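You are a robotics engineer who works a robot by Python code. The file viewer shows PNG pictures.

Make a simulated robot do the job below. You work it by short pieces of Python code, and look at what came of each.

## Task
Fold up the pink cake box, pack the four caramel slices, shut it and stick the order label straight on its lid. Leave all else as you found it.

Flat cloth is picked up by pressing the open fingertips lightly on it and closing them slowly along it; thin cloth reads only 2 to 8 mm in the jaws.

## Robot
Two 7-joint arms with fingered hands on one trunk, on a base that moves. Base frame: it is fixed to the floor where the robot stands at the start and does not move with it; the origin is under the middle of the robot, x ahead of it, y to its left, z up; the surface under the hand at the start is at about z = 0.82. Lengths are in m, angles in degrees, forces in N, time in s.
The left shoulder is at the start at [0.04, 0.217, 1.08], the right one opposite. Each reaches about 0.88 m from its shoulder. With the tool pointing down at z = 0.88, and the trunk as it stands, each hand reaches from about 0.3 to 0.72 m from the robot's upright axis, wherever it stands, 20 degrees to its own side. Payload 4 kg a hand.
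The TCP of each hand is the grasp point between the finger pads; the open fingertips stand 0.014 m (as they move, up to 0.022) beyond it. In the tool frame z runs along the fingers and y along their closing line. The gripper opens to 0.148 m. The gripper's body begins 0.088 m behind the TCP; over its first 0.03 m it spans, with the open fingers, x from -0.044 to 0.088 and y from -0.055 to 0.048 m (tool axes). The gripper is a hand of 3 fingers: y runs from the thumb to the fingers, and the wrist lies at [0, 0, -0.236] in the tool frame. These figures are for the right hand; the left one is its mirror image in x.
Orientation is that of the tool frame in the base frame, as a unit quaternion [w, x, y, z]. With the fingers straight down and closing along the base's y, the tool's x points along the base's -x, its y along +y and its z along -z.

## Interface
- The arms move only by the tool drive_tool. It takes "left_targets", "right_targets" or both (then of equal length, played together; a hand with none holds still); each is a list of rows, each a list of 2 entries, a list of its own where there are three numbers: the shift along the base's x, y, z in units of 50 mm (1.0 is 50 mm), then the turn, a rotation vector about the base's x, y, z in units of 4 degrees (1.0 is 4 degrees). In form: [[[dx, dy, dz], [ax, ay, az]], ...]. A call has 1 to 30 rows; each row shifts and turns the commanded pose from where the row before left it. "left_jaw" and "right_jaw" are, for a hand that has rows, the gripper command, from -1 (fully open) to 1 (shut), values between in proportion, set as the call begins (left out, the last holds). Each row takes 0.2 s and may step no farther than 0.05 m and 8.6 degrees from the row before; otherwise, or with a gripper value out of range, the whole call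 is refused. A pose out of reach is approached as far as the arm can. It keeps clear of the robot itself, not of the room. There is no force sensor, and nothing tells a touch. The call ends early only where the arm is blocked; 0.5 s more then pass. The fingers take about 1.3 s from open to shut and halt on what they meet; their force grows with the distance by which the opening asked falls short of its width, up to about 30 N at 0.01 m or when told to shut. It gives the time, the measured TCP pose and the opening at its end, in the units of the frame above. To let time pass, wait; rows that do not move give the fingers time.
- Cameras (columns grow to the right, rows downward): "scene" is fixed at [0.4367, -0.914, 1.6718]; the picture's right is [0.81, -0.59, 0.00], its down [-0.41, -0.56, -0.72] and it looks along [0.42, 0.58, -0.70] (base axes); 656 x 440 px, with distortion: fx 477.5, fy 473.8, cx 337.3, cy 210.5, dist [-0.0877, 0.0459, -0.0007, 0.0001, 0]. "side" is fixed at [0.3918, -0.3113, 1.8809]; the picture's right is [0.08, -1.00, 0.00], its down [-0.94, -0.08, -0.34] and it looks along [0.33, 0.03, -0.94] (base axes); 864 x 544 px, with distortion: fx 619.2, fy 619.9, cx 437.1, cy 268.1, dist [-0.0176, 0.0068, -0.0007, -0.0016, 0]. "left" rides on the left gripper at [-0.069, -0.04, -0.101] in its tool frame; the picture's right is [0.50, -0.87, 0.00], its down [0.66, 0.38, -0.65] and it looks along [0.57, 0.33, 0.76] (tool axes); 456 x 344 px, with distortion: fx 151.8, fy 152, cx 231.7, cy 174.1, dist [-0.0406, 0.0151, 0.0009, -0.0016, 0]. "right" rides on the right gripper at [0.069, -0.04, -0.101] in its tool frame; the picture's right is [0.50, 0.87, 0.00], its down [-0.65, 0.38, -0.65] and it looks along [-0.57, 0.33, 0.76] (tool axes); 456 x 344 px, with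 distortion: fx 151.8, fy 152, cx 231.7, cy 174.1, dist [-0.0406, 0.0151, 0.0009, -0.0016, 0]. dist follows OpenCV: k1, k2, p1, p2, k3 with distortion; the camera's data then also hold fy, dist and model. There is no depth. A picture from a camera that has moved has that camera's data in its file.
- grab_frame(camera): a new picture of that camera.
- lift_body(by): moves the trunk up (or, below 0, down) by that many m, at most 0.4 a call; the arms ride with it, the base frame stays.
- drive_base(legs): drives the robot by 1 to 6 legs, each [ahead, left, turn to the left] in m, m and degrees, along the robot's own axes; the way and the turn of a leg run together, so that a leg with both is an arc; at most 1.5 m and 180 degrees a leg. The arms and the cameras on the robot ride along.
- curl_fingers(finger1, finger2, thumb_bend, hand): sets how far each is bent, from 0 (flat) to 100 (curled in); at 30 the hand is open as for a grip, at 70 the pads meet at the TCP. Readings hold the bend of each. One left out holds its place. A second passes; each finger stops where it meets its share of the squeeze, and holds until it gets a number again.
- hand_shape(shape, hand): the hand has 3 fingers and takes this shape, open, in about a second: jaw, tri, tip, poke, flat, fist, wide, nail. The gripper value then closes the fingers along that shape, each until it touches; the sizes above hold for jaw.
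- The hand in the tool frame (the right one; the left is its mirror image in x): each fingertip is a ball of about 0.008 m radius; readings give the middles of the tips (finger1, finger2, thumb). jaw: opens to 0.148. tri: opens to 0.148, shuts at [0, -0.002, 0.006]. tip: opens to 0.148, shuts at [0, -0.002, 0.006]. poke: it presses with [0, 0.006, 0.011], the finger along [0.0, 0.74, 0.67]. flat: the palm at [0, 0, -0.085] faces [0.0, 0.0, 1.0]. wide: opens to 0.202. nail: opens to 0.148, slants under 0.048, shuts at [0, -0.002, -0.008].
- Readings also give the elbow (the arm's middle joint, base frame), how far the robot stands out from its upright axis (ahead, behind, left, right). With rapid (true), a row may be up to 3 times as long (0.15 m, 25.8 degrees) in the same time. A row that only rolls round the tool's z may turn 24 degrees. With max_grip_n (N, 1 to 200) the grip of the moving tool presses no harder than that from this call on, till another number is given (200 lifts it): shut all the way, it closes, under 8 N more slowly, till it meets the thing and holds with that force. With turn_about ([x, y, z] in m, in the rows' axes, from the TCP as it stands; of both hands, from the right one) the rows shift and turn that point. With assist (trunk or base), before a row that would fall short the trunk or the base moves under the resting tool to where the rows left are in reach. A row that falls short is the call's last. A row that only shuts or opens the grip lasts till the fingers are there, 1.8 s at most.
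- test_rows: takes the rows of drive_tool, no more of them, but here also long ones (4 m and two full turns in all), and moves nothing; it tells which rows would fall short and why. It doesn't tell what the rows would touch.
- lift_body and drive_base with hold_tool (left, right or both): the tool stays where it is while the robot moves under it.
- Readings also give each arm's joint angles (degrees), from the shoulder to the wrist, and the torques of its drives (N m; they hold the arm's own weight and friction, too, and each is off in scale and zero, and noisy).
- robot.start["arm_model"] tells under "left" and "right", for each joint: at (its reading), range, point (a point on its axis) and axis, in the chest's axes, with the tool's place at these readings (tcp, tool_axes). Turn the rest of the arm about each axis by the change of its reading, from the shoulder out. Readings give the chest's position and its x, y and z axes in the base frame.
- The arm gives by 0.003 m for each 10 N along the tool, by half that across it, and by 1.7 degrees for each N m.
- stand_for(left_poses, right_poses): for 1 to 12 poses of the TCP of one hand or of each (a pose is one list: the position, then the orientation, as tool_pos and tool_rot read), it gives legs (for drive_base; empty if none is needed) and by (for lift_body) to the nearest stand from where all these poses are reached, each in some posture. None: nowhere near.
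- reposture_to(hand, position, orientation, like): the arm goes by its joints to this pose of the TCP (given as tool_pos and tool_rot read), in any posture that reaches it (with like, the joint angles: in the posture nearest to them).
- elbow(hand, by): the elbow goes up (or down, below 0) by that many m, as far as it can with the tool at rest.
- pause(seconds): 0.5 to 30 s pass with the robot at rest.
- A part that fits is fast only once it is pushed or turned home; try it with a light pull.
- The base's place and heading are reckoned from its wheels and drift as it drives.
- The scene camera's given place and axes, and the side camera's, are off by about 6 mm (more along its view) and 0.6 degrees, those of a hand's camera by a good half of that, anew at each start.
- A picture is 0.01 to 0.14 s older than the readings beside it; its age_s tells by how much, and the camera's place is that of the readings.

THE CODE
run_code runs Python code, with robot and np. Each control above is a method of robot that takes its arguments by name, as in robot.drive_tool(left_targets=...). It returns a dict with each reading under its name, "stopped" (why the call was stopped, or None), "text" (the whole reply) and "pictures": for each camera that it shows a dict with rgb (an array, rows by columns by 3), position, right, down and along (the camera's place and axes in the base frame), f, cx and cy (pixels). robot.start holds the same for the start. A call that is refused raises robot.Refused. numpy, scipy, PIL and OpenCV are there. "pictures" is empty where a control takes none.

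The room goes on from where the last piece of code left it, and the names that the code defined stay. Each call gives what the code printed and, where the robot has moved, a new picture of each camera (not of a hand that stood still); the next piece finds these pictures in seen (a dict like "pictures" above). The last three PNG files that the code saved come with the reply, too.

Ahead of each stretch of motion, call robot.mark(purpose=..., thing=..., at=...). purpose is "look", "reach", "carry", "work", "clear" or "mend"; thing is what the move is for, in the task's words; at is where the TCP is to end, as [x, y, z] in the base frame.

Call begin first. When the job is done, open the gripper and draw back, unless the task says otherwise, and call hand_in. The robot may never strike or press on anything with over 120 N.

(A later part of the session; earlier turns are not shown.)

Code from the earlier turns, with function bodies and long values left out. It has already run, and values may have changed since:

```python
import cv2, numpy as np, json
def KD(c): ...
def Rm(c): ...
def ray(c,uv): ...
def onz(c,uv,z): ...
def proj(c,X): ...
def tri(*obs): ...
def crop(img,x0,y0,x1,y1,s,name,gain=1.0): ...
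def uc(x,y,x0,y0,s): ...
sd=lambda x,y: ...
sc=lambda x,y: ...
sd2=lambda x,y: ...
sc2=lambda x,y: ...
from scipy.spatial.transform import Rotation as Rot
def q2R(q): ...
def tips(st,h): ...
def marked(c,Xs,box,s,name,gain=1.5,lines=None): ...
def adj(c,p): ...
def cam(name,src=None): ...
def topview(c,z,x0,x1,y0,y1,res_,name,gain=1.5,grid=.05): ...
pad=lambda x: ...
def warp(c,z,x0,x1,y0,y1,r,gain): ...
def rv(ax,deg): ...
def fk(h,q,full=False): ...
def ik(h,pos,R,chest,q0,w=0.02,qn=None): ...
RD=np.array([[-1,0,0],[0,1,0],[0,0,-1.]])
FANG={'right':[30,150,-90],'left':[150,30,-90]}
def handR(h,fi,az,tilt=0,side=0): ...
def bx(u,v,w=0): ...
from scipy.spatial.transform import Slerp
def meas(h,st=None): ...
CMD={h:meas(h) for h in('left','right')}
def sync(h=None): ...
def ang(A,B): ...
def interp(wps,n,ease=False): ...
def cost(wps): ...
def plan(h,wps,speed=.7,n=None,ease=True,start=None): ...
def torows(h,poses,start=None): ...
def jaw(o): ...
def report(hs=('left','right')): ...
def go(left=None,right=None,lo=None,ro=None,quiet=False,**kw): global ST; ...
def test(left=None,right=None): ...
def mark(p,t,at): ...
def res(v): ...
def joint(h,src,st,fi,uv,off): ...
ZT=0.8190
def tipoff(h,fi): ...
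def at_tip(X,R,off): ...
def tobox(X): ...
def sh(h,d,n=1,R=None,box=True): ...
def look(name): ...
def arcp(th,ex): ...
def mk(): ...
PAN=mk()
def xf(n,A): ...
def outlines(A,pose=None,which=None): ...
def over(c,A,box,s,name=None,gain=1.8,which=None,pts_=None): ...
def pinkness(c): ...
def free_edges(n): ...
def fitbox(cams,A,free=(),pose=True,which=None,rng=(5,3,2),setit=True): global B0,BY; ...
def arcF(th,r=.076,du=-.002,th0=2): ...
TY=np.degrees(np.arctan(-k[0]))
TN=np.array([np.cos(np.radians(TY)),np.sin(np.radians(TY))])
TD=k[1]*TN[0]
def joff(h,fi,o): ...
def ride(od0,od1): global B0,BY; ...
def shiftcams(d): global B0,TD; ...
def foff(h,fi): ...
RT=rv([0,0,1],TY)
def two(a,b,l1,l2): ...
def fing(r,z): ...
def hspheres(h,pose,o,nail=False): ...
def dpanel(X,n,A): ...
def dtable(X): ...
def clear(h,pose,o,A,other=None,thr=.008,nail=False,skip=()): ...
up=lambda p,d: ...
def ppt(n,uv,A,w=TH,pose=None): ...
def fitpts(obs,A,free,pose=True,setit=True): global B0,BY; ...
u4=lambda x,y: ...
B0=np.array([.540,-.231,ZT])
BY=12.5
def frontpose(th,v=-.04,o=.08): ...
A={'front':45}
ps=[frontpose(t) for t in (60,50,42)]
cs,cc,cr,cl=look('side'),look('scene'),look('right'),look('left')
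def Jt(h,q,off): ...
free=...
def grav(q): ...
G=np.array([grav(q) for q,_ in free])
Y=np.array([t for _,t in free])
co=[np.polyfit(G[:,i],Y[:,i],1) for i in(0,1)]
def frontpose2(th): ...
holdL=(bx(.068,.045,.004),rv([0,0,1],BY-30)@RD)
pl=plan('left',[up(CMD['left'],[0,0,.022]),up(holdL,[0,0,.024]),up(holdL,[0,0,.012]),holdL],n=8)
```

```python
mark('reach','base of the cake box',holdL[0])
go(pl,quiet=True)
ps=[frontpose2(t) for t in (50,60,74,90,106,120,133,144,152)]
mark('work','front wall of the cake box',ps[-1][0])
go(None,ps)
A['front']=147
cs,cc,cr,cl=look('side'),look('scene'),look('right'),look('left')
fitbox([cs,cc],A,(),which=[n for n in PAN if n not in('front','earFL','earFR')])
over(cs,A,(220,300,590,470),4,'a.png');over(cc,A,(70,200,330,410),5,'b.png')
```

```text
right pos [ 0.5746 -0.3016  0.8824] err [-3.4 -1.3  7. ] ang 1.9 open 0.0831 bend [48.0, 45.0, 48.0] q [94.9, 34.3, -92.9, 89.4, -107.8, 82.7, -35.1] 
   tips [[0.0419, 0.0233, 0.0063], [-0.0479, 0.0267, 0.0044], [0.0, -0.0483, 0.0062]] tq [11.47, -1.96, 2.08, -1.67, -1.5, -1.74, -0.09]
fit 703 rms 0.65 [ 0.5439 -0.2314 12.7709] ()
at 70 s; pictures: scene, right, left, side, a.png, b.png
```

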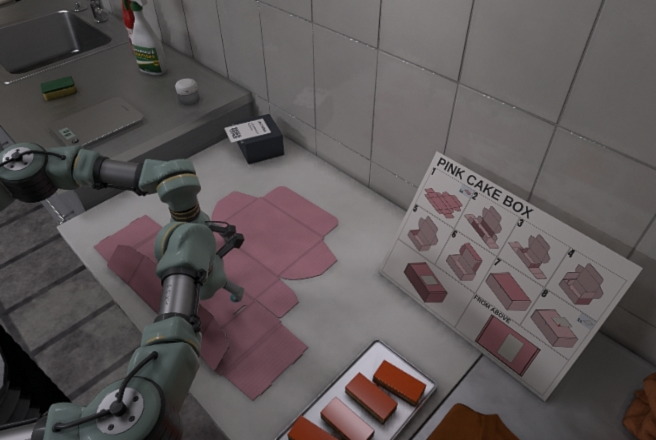

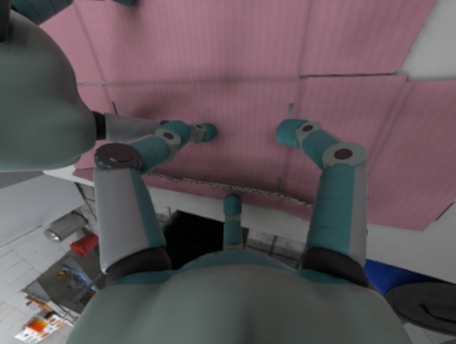

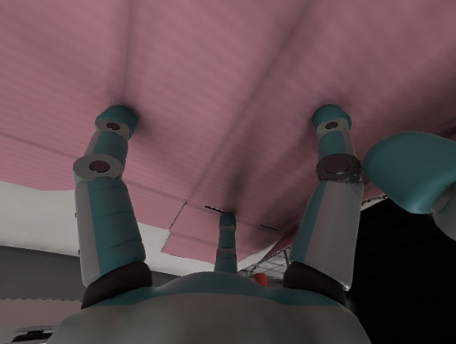

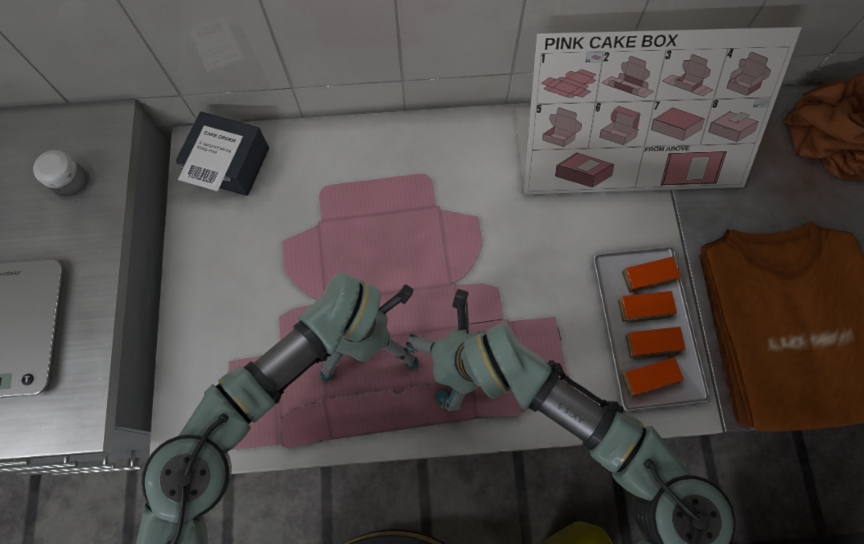

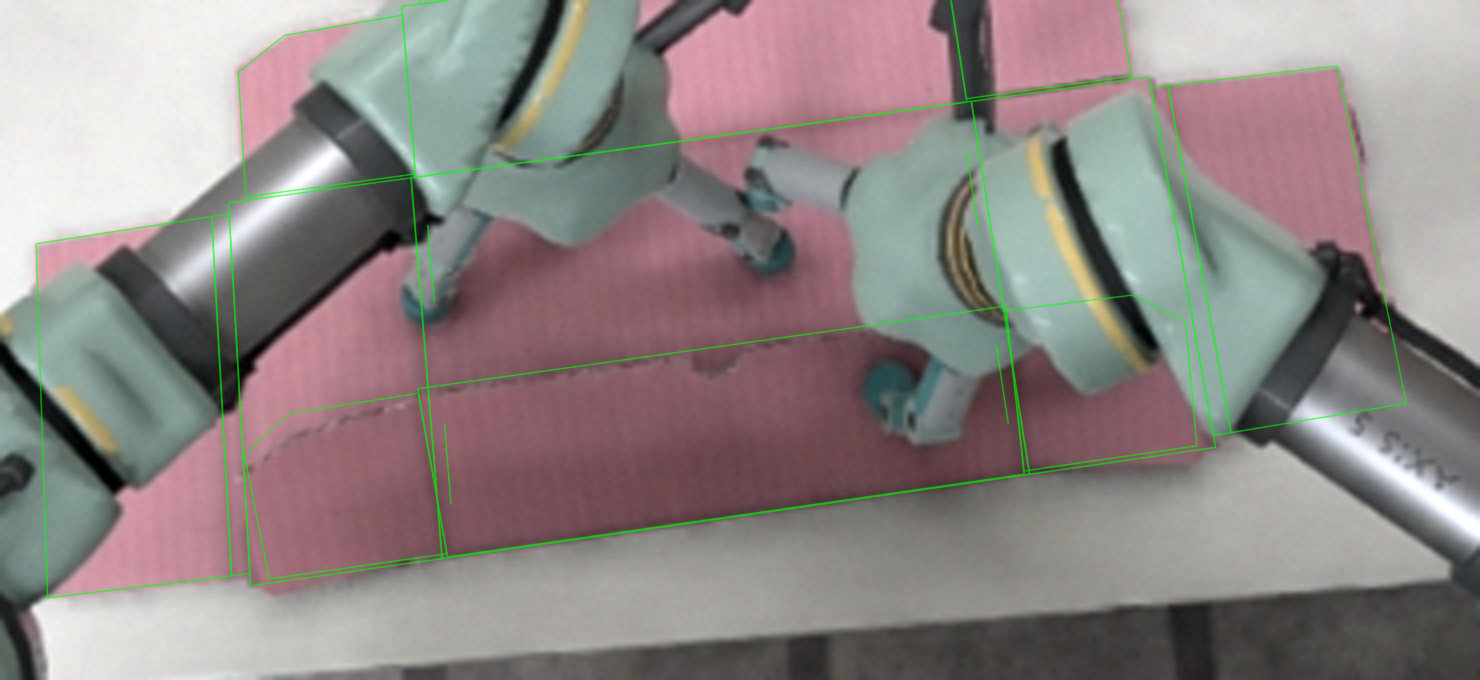

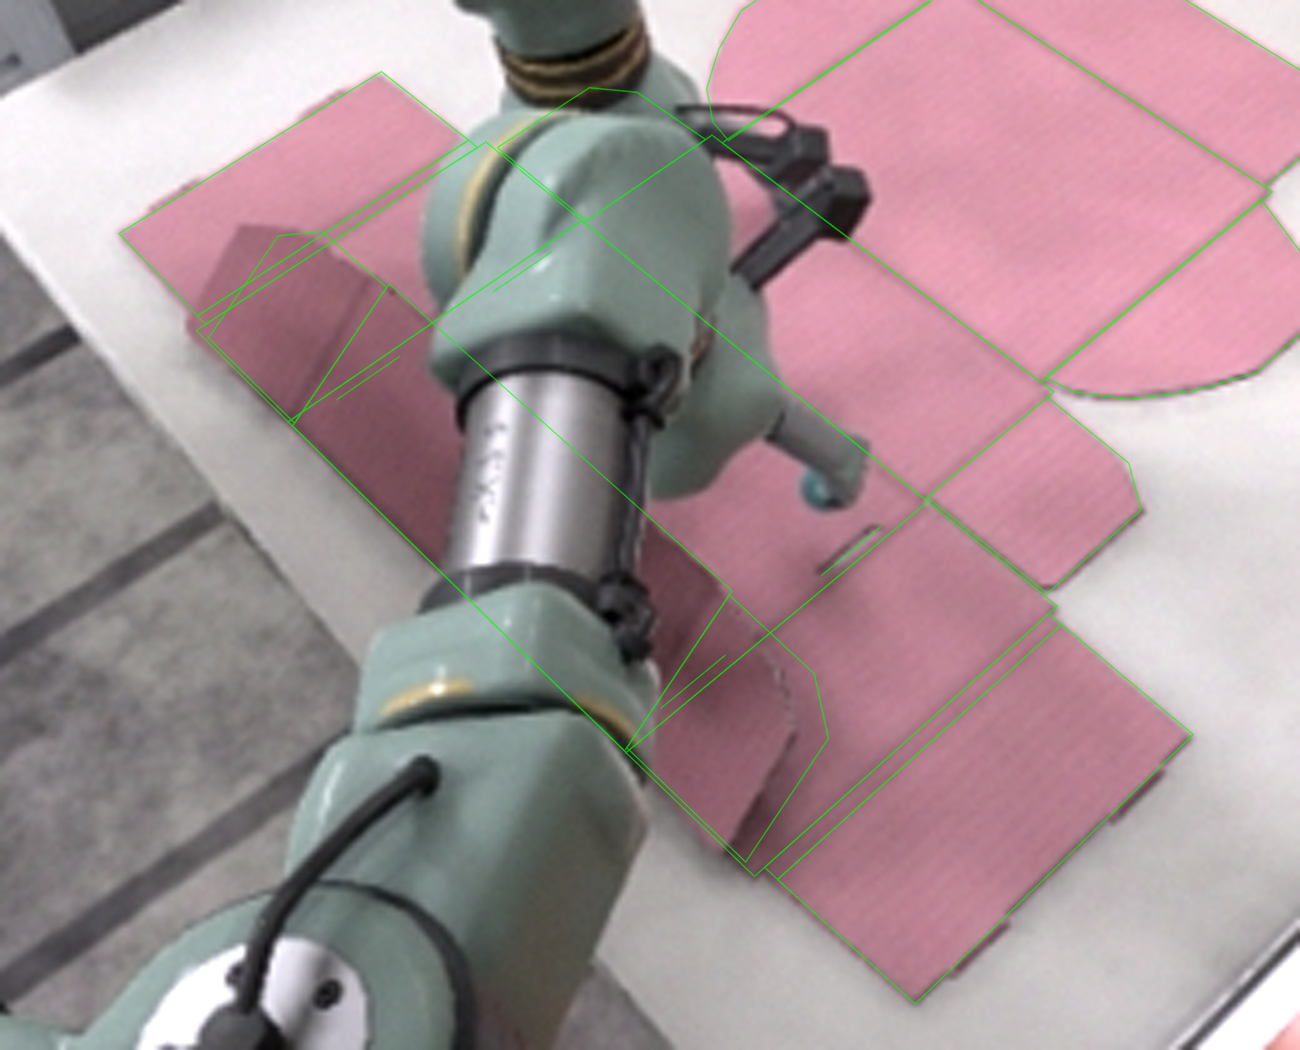

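```python
A['front']=140;A['earFL']=-8;A['earFR']=-8
fitpts([(cc,'earFL',(-138,193),uc(239,225,70,200,5)),(cc,'earFL',(-81.5,193),uc(187,326,70,200,5)),(cc,'earFR',(-138,-193),uc(793,735,70,200,5)),(cc,'earFR',(-81.5,-193),uc(727,848,70,200,5)),(cc,'front',(-156,120),uc(378,272,70,200,5)),(cs,'earFL',(-138,193),uc(237,478,220,300,4)),(cs,'earFL',(-81.5,193),uc(275,596,220,300,4)),(cs,'front',(-146,0),uc(715,374,220,300,4))],A,('front','earFL','earFR'),pose=False)
ps=[frontpose(t,v=-.07) for t in (140,122,104,86,72,62)]
mark('clear','front wall of the cake box',ps[-1][0])
go(None,ps)
A={'front':80}
cs,cc,cr,cl=look('side'),look('scene'),look('right'),look('left')
fitbox([cs,cc,cr],A,('front','earFL','earFR'),rng=(12,8,4,2))
over(cs,A,(220,330,590,500),4,'a.png');over(cc,A,(70,200,330,410),5,'b.png')
```

```text
pts [ 0.5439 -0.2314 12.7709] {'front': np.float64(142.0), 'earFL': np.float64(-10.1), 'earFR': np.float64(-9.7)} res [1.8 1.7 0.9 2.9 1.6 0.6 2.2 0.8]
right pos [ 0.4877 -0.3193  0.8949] err [ 1.  -0.9  1.1] ang 0.2 open 0.0797 bend [48.0, 49.0, 48.0] q [101.6, 39.5, -97.2, 118.7, -124.2, 89.0, -12.2] 
   tips [[0.0419, 0.0233, 0.0063], [-0.0415, 0.0247, 0.0067], [0.0, -0.0483, 0.0062]] tq [13.07, -1.49, 4.11, -0.35, 0.0, -0.13, 0.0]
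fit 850 rms 0.63 [ 0.5452 -0.2311 13.08   72.0565  0.6992 -1.1116] ('front', 'earFL', 'earFR')
at 71 s; pictures: scene, right, side, a.png, b.png
```

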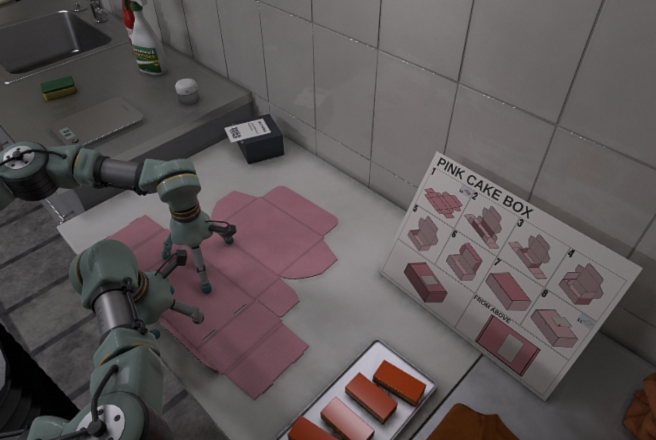

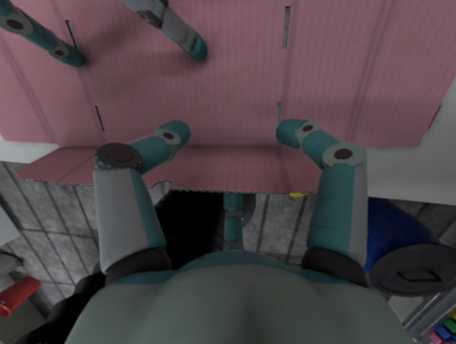

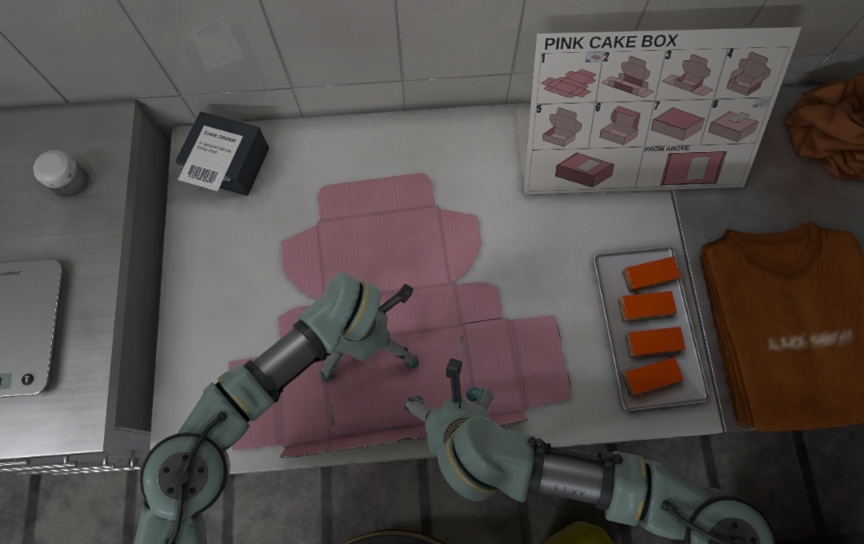

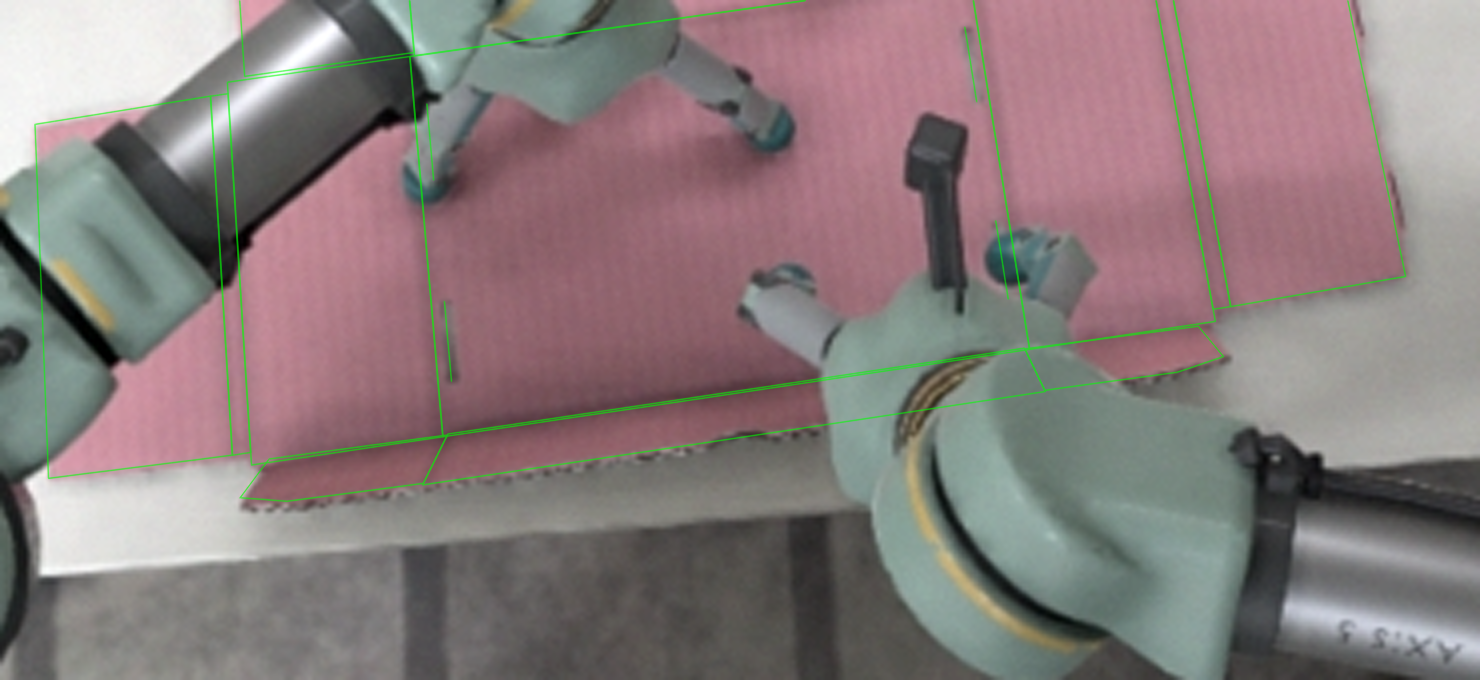

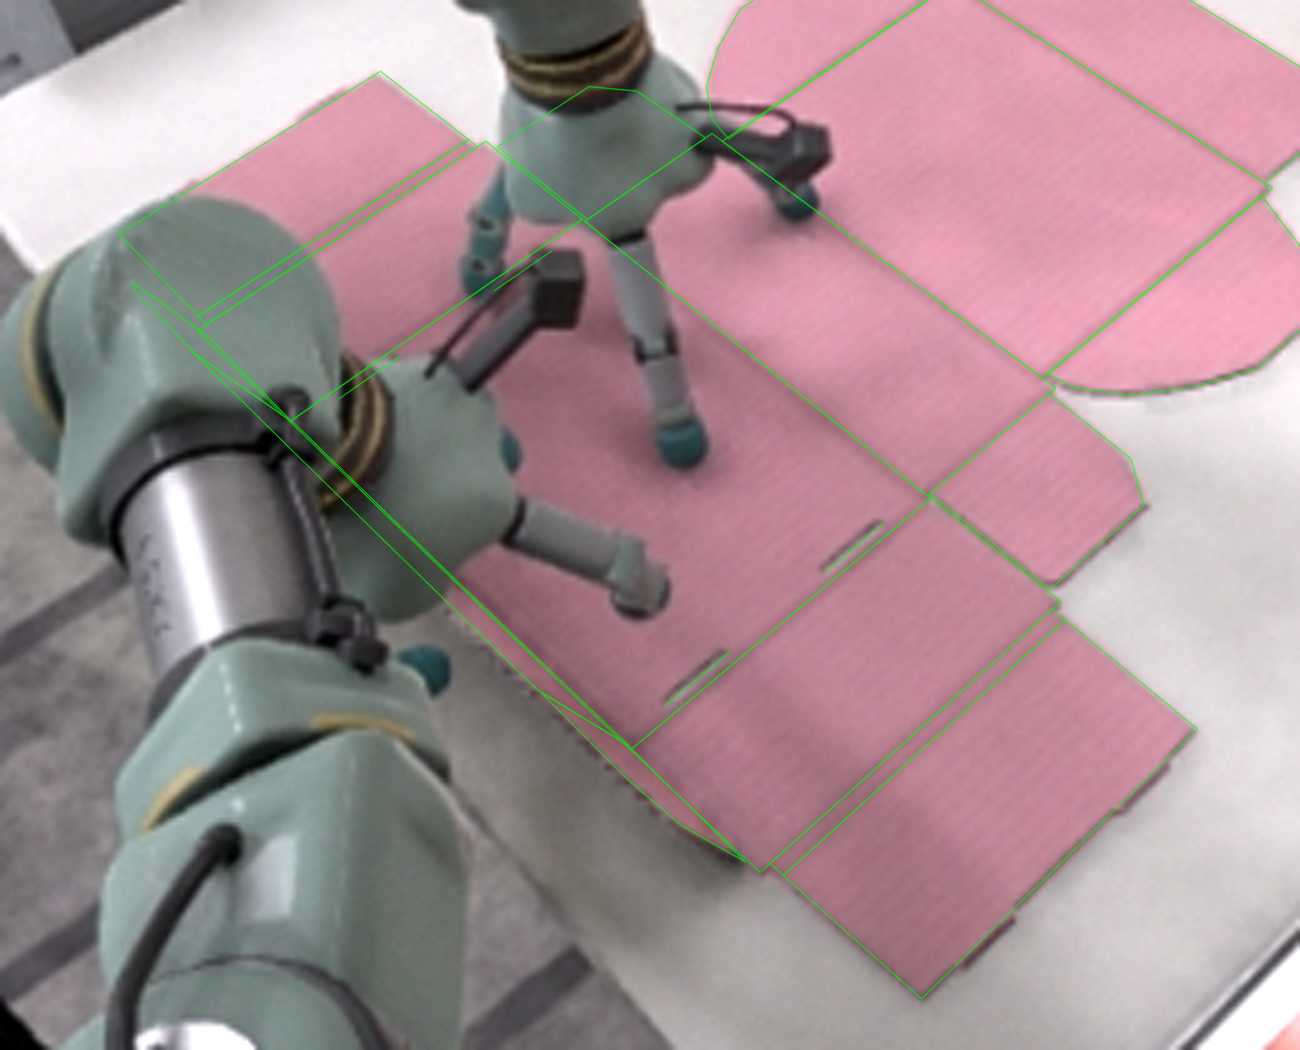

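```python
ps=[frontpose(t,v=-.07) for t in (72,88,104,120,133,143,149)]
mark('work','front wall of the cake box',ps[-1][0])
go(None,ps)
ST=robot.pause(seconds=10); report(['right'])
cc=look('scene');cs=look('side'); over(cc,dict(front=142,earFL=-10,earFR=-10),(70,200,330,410),4,'b.png')
ps=[frontpose(t,v=-.07) for t in (138,120,102,86,72,62)]
mark('clear','front wall of the cake box',ps[-1][0])
go(None,ps)
A={'front':80}
cs,cc,cr,cl=look('side'),look('scene'),look('right'),look('left')
fitbox([cs,cc,cr],A,('front',),rng=(12,8,4,2))
over(cs,A,(220,330,590,500),4,'a.png')
```

```text
right pos [ 0.5752 -0.3012  0.8831] err [-2.6 -0.9  5. ] ang 1.5 open 0.0833 bend [48.0, 44.0, 48.0] q [94.8, 34.4, -92.7, 89.7, -108.1, 82.5, -35.2] 
   tips [[0.0419, 0.0233, 0.0063], [-0.048, 0.0262, 0.0049], [0.0, -0.0483, 0.0062]] tq [12.24, -1.88, 2.8, -1.32, -1.18, -1.45, -0.07]
right pos [ 0.5779 -0.2998  0.8823] err [0.1 0.5 4.2] ang 1.0 open 0.0798 bend [48.0, 48.0, 48.0] q [94.8, 34.5, -92.6, 89.9, -108.5, 82.2, -34.9] 
   tips [[0.0419, 0.0233, 0.0063], [-0.0418, 0.0244, 0.0059], [0.0, -0.0483, 0.0062]] tq [11.88, -1.69, 2.8, -0.31, -0.71, -0.94, -0.02]
right pos [ 0.4872 -0.3172  0.894 ] err [-1.2  1.1  0.2] ang 0.3 open 0.0797 bend [48.0, 49.0, 48.0] q [101.4, 39.5, -97.0, 118.5, -124.1, 88.9, -12.6] 
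   tips [[0.0419, 0.0233, 0.0063], [-0.0413, 0.0242, 0.0056], [0.0, -0.0483, 0.0062]] tq [13.04, -1.45, 4.18, -0.4, 0.04, -0.13, 0.0]
fit 930 rms 0.59 [ 0.5502 -0.2302 15.0316 85.6108] ('front',)
at 85 s; pictures: scene, side, b.png, a.png
```

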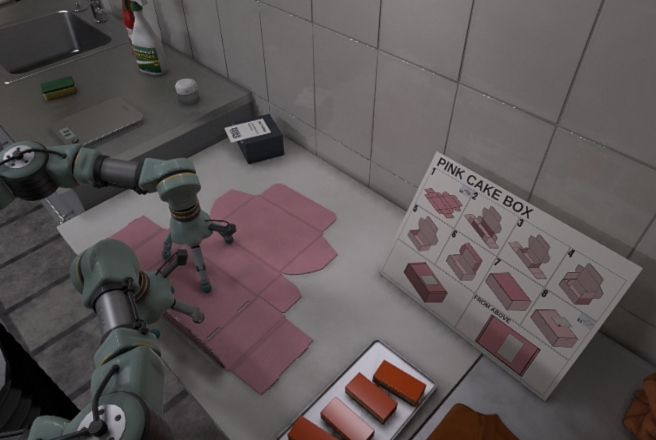

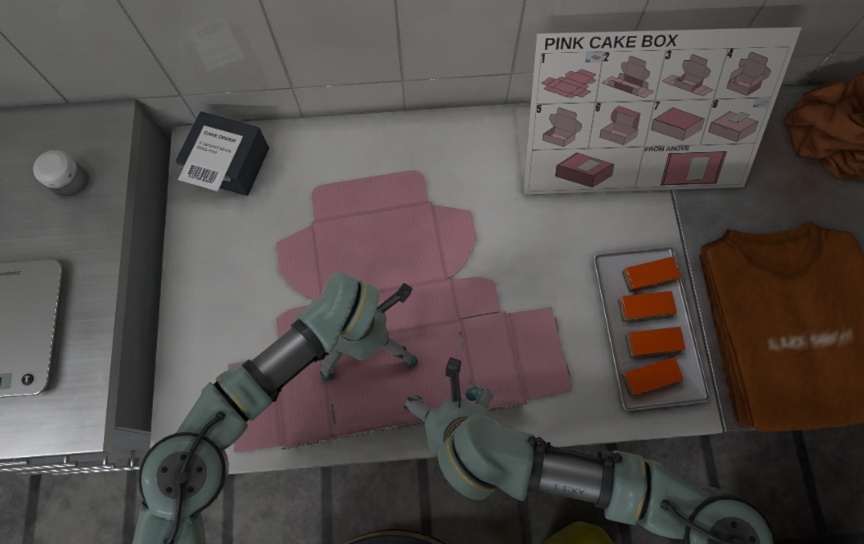

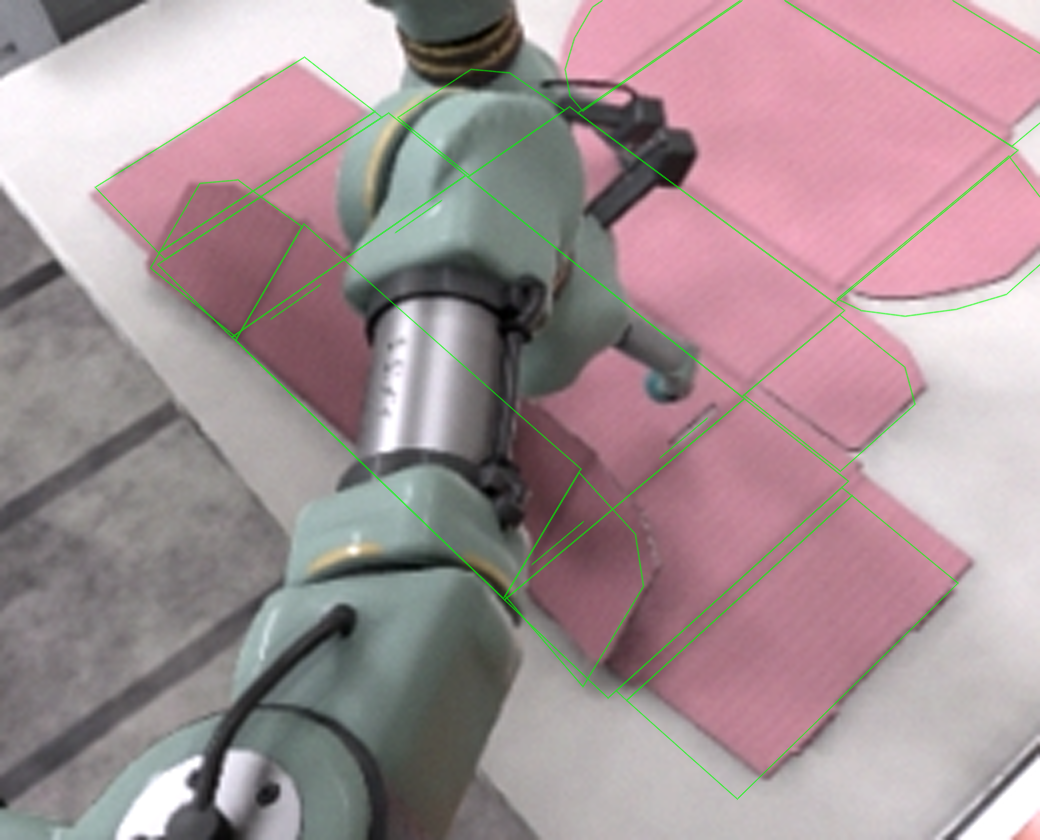

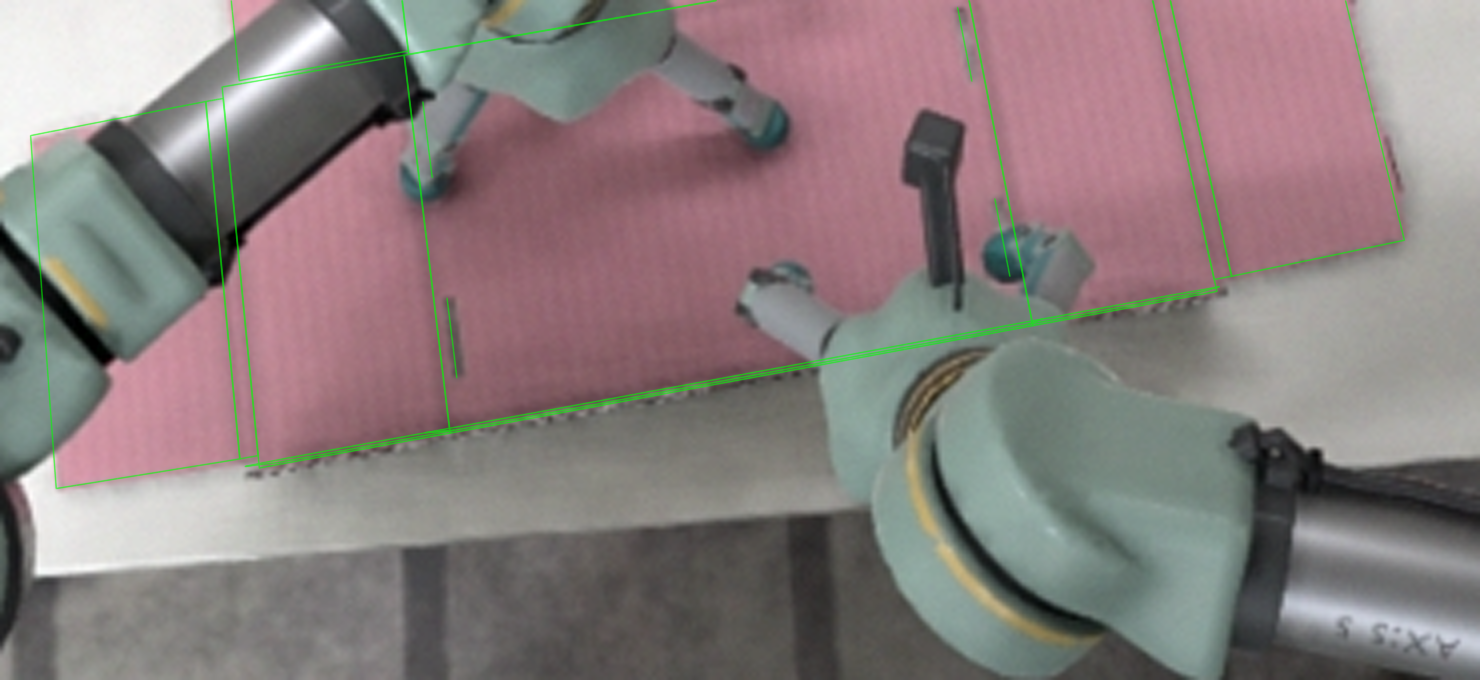

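```python
A={'front':84}
Ct=np.array([0,-.237,ZT]); Ct[0]=(TD+.040-TN[1]*Ct[1])/TN[0]; print(Ct)
def bt(u,v,w=0): return Ct+RT@np.array([u,v,w])
def frame(z,fdir,h,fi):
    """tool z along z; finger fi lies toward fdir"""
    z=np.array(z,float);z/=np.linalg.norm(z); e=np.array(fdir,float); e-=z*(e@z); e/=np.linalg.norm(e)
    a=np.radians(FANG[h][fi]); x=e*np.cos(a)-np.cross(z,e)*np.sin(a); return np.c_[x,np.cross(z,x),z]
oF=(joff('left',1,.148)+joff('left',2,.148))/2
def Lfront(yaw,tilt): return rv([0,0,1],yaw)@rv([0,1,0],-tilt)@rv([0,0,1],-30)@RD
print(Lfront(0,10)[:,2])
l1=at_tip(bx(.015,.04,.018),Lfront(BY,2),oF); l2=at_tip(bx(-.066,0,.0145),Lfront(BY,5),oF); l3=at_tip(bt(-.0715,0,.0145),Lfront(TY,5),oF)
def flappose(pol,L=.165,v=-.168,down=18,yaw=0,o=None,R0=None,b=None):
    Rz=rv([0,0,1],BY if R0 is None else R0); t=np.radians(pol); f=b or bx
    z=Rz@rv([0,0,1],-yaw)@np.array([0,np.cos(np.radians(down)),-np.sin(np.radians(down))]); tt=np.radians(pol+(4 if pol>15 else 0))
    R=frame(z,Rz@np.array([-np.sin(tt),0,np.cos(tt)]),'right',0)
    return (f(.080+L*np.cos(t),v,.001+L*np.sin(t))-R@[0,0,.006],R)
rh=flappose(20,v=-.235,R0=TY,b=bt,yaw=15); rh=(rh[0],flappose(9,R0=TY,b=bt,yaw=15)[1])
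r1=up(CMD['right'],[0,-.01,.045])
print(ang(rh[1],r1[1]))
chest=lambda:(np.array(ST['chest position']),np.array(ST['chest axes']).T)
q=np.array(ST['right_joint angles'])
pr=plan('right',[r1,(r1[0]*.5+rh[0]*.5+[-.02,-.06,.04],Slerp([0,1],Rot.from_matrix([r1[1],rh[1]]))(.55).as_matrix()),rh],speed=.75)
for p in pr[::2]+[flappose(t,R0=TY,b=bt,yaw=15*max(0,1-t/90)) for t in range(10,150,15)]:
    q,e=ik('right',p[0],p[1],chest(),q,w=0); print(q.round().astype(int),round(e,3),end=';')
print(len(pr)); test(None,pr)
```

```text
[ 0.45543464 -0.237       0.819     ]
[ 0.17364818  0.         -0.98480775]
137.9848453876419
[ 103   40  -96  117 -122   90  -16] 0.0;[ 106   42  -96  117 -120   89  -22] 0.0;[ 105   47  -96  119 -123   83  -30] 0.0;[ 103   54  -96  120 -124   73  -42] 0.0;[ 100   60  -96  118 -121   60  -58] 0.0;[  97   65  -95  112 -107   46  -83] 0.0;[  90   67  -91  102  -81   39 -124] 0.0;[  79   61  -82   86  -61   45 -166] 0.0;[  57   45  -37   67  -89   78 -170] 0.078;[  66   36  -39   40  -90   94 -170] 0.193;[  74   27  -44   13  -90  106 -170] 0.294;[  73   28  -45   14  -86  107 -170] 0.302;[  71   23  -45   16  -85  102 -170] 0.301;[  73   23  -45   16  -88  107 -170] 0.402;[  77   23  -49   14  -91  116 -170] 0.455;[  78   27  -52   23  -90  119 -170] 0.492;[  73   34  -47   43  -90  116 -170] 0.501;[  67   39  -40   58  -90  115 -170] 0.522;[  59   43  -32   72  -90  113 -170] 0.545;[  50   46  -24   83  -90  111 -170] 0.577;[ 42  50 -21  92 -86 106  12] 0.0;[ 33  52 -17  97 -85 103  -5] 0.0;23
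right hand would fall short: row 16, 17, 18, 19, 20, 21, 22, 23 (row 16: joint 7 at its end (1 is at the shoulder); short by 0.005 m and 2.0 degrees; no clear posture reaches the last pose from here; it does with the base 0.2 m ahead and 0.0 to the left; it does with the tool turned by [-4.0, -9.0, -28.0] degrees about the base axes; with assist the robot looks for a place from which the rows are in reach)
right fingertips at the last pose, as now bent (base frame): [[0.719, -0.416, 0.922], [0.769, -0.441, 0.861], [0.687, -0.437, 0.848]]
at 85 s; pictures: scene, side
```

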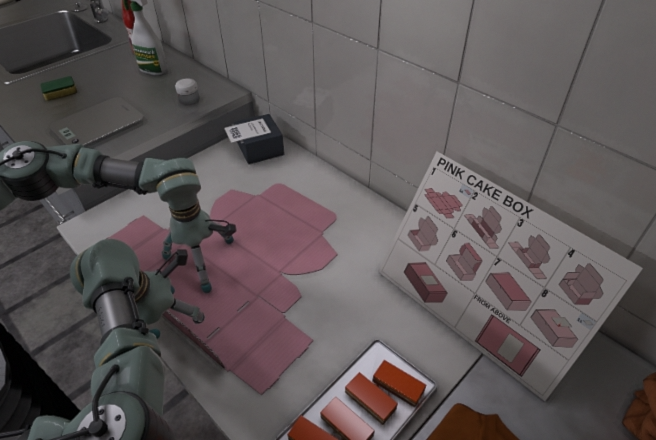

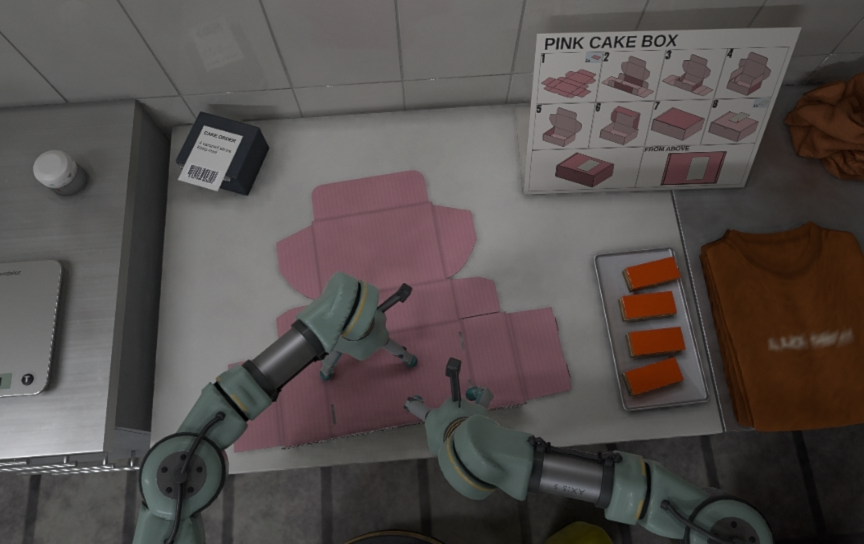

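```python
def flappose(pol,L=.140,v=-.165,down=18,R0=None,b=None,fi=0,extra=5):
    Rz=rv([0,0,1],BY if R0 is None else R0); t=np.radians(pol); f=b or bx; yaw=np.interp(pol,[20,90],[30,5])
    z=Rz@rv([0,0,1],-yaw)@np.array([0,np.cos(np.radians(down)),-np.sin(np.radians(down))]); tt=np.radians(pol+extra)
    R=frame(z,Rz@np.array([-np.sin(tt),0,np.cos(tt)]),'right',fi)
    return (f(.080+L*np.cos(t),v,.001+L*np.sin(t))-R@[0,0,.006],R)
for fi in range(3):
  for seed in (-150,0,150):
    q=np.array([70,45,-80,50,-80,90,seed]); out=[]
    for t in (10,40,70,100,140):
        p=flappose(t,R0=TY,b=bt,fi=fi); q,e=ik('right',p[0],p[1],chest(),q,w=0.0); out.append((q.round().astype(int).tolist(),float(round(e,3))))
    if out[0][1]<.01: print(fi,seed,out)
```

```text
0 150 [([63, 35, -57, 48, -65, 68, 125], 0.0), ([67, 40, -56, 55, -69, 77, 94], 0.0), ([69, 44, -55, 62, -71, 89, 60], 0.0), ([63, 52, -51, 76, -70, 92, 34], 0.0), ([45, 62, -43, 96, -65, 82, -2], 0.0)]
1 0 [([63, 36, -59, 48, -62, 67, 4], 0.0), ([68, 40, -58, 55, -67, 76, -26], 0.0), ([69, 45, -57, 62, -69, 89, -60], 0.0), ([64, 52, -53, 76, -68, 92, -86], 0.0), ([46, 62, -44, 96, -64, 81, -122], 0.0)]
1 150 [([61, 34, -52, 48, -71, 70, 6], 0.0), ([65, 39, -51, 55, -74, 79, -25], 0.0), ([67, 43, -51, 62, -75, 91, -59], 0.0), ([61, 50, -47, 76, -73, 94, -85], 0.0), ([42, 60, -38, 96, -68, 84, -121], 0.0)]
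2 -150 [([64, 36, -62, 48, -60, 66, -116], 0.0), ([68, 40, -60, 55, -65, 75, -147], 0.0), ([62, 40, -38, 63, -87, 98, -170], 0.028), ([54, 44, -29, 77, -90, 105, -170], 0.115), ([32, 48, -14, 96, -90, 101, -170], 0.233)]
2 0 [([61, 35, -53, 48, -70, 70, -114], 0.0), ([65, 39, -52, 55, -73, 79, -145], 0.0), ([62, 40, -37, 63, -88, 98, -170], 0.028), ([54, 44, -29, 77, -90, 105, -170], 0.115), ([32, 48, -14, 96, -90, 101, -170], 0.233)]
at 85 s; pictures: none, as the robot has not moved
```

```python
def swing(R0,R1,branch=None):
    z0,z1=R0[:,2],R1[:,2]; ax=np.cross(z0,z1); a=np.degrees(np.arctan2(np.linalg.norm(ax),z0@z1)); ax=ax if a>1e-3 else np.array([1.,0,0])
    M=(rv(ax,a)@R0).T@R1; d=np.degrees(np.arctan2(M[1,0],M[0,0]))
    if branch==1 and d<0:d+=360
    if branch==-1 and d>0:d-=360
    return (lambda s,s2=None:rv(ax,a*s)@R0@rv([0,0,1],d*(s if s2 is None else s2))),d,a
from scipy.interpolate import PchipInterpolator
def curve(h,pts_,R1,n=None,branch=None,start=None,rs=(0,1),speed=.8):
    p0,R0=start or CMD[h]; Pn=np.vstack([p0]+list(pts_)); c=np.r_[0,np.cumsum(np.linalg.norm(np.diff(Pn,axis=0),axis=1)**.6+1e-6)]; f=PchipInterpolator(c/c[-1],Pn); Rf,d,a=swing(R0,R1,branch)
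    def mk_(n):
        s=np.arange(1,n+1)/n; s2=.6*s+.4*(.5-.5*np.cos(np.pi*s))
        return [(f(t),Rf(float(np.clip((u-rs[0])/(rs[1]-rs[0]),0,1)))) for t,u in zip(s2,s)]
    def worst(ps): w=[(p0,R0)]+ps; return max(cost(w[i:i+2]) for i in range(len(ps)))
    if n is None:
        n=2
        while worst(mk_(n))>speed: n+=1
    ps=mk_(n)
    if worst(ps)>.99: print('too fast',worst(ps))
    return ps
def check(pl,pr,lo,ro,A,thr=.01,skipL=('base',),skipR=('base',),step=2):
    n=max(len(pl or []),len(pr or [])); pl=(pl or [CMD['left']]);pr=(pr or [CMD['right']]); last=None
    for i in list(range(0,n-1,step))+[n-1]:
        a=pl[min(i,len(pl)-1)];b=pr[min(i,len(pr)-1)]; Ai=A(i) if callable(A) else A
        s=(clear('left',a,lo,Ai,None,thr,skip=skipL),clear('right',b,ro,Ai,(a,lo),thr,skip=skipR))
        if any(s) and s!=last: print(i,'L[',s[0],'] R[',s[1],']')
        last=s
fp=flappose(12,R0=TY,b=bt,extra=-3); rh=(fp[0]-fp[1][:,2]*.05+[0,0,.01],fp[1])
pr=curve('right',[r1[0]+[0,0,.005],np.array([.58,-.40,.97]),rh[0]],rh[1],branch=1,rs=(.08,1),speed=.95); print(len(pr),swing(CMD['right'][1],rh[1],1)[1:])
pl=[up(CMD['left'],[0,0,.01]),up(CMD['left'],[0,0,.019])]
pl+=[pl[-1]]*3
pl+=plan('left',[l1,l2],n=8,start=pl[-1],ease=False); pl+=plan('left',[l3],n=10,start=pl[-1])
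check(pl[:13],pr[:13],.148,.03,A)
test(pl,pr)
```

```text
34 (np.float64(242.63409094739393), np.float64(57.60213248460248))
0 L[ back:f0d -2 | lid:f0d 4 | sideL:f1d 1 | table:f0d -0,f1d -0,f2d -0 ] R[ front:f0d 8,f1d 6 ]
2 L[ back:f0d 7 | sideL:f1d 8 | table:f0d 9,f1d 9,f2d 9 ] R[ front:f1d 5 ]
4 L[ back:f0d 7 | sideL:f1d 8 | table:f0d 9,f1d 9,f2d 9 ] R[  ]
6 L[ table:f1d 9,f2d 9 ] R[  ]
8 L[ table:f1d 8,f2d 8 ] R[  ]
10 L[ table:f1d 7,f2d 7 ] R[  ]
12 L[ front:f1m 7,f1d 6,f2m 7,f2d 6 | table:f1d 6,f2d 6 ] R[  ]
every row is in reach
left fingertips at the last pose, as now bent (base frame): [[0.507, -0.229, 0.844], [0.375, -0.179, 0.834], [0.398, -0.318, 0.833]]
right fingertips at the last pose, as now bent (base frame): [[0.636, -0.382, 0.939], [0.703, -0.424, 0.913], [0.636, -0.42, 0.864]]
at 85 s; pictures: scene, side
```

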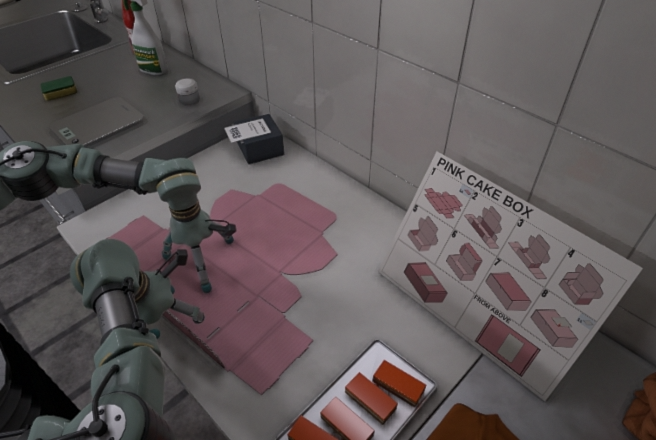

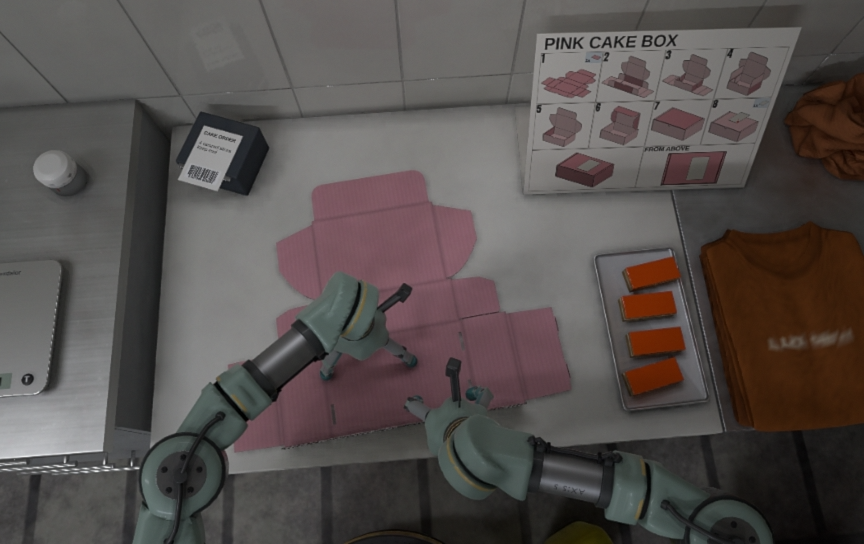

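```python
sv=(B0.copy(),BY); B0,BY=Ct.copy(),TY; check(pl[-1:],pr[12:],.148,.03,A,thr=.015); B0,BY=sv
mark('reach','right lid flap and front wall of the cake box',rh[0])
go(pl[:5],pr[:5],quiet=True)
mark('carry','cake box blank to the table edge',l3[0])
go(pl[5:],pr[5:],ro=.04)
B0,BY=Ct.copy(),TY
cs,cc,cr=look('side'),look('scene'),look('right')
fitbox([cs,cc],A,('front',),rng=(12,8,4,2)); print('edge u',TD-TN@B0[:2], tobox(tips(ST,'left')).round(4))
over(cs,A,(200,200,600,544),3.2,'a.png')
```

```text
0 L[ front:f1p 10,f1m 2,f1d 1,f2p 10,f2m 2,f2d 1 ] R[ hand:f1p 14,f1m -7,f1d -6 ]
2 L[ front:f1p 10,f1m 2,f1d 1,f2p 10,f2m 2,f2d 1 ] R[  ]
left pos [ 0.4258 -0.2426  0.8445] err [ 1.1 -0.6  1.4] ang 0.5 open 0.1472 bend [30.0, 30.0, 31.0] q [98.7, 6.2, -100.7, 101.5, -117.3, 95.6, -49.4] 
   tips [[-0.071, 0.0415, 0.0057], [0.0714, 0.0415, 0.0064], [0.0001, -0.0826, 0.0055]] tq [15.66, 1.29, 6.21, 0.44, 0.21, -0.26, -0.09]
right pos [ 0.6759 -0.4153  0.876 ] err [-1.2 -0.3 -0.4] ang 0.1 open 0.0387 bend [59.0, 59.0, 59.0] q [58.6, 42.0, -47.4, 57.9, -73.0, 72.3, 136.2] 
   tips [[0.0241, 0.0141, 0.006], [-0.0248, 0.0149, 0.0063], [0.0002, -0.0276, 0.0064]] tq [14.27, 4.08, 3.34, 3.77, 0.68, 0.01, 0.07]
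fit 770 rms 0.64 [ 0.4568 -0.2413  9.5503 81.98  ] ('front',)
edge u -0.040663118001611376 [[ 0.0516  0.0043  0.0268]
 [-0.0712  0.0755  0.016 ]
 [-0.0715 -0.0676  0.0161]]
at 94 s; pictures: scene, right, left, side, a.png
```

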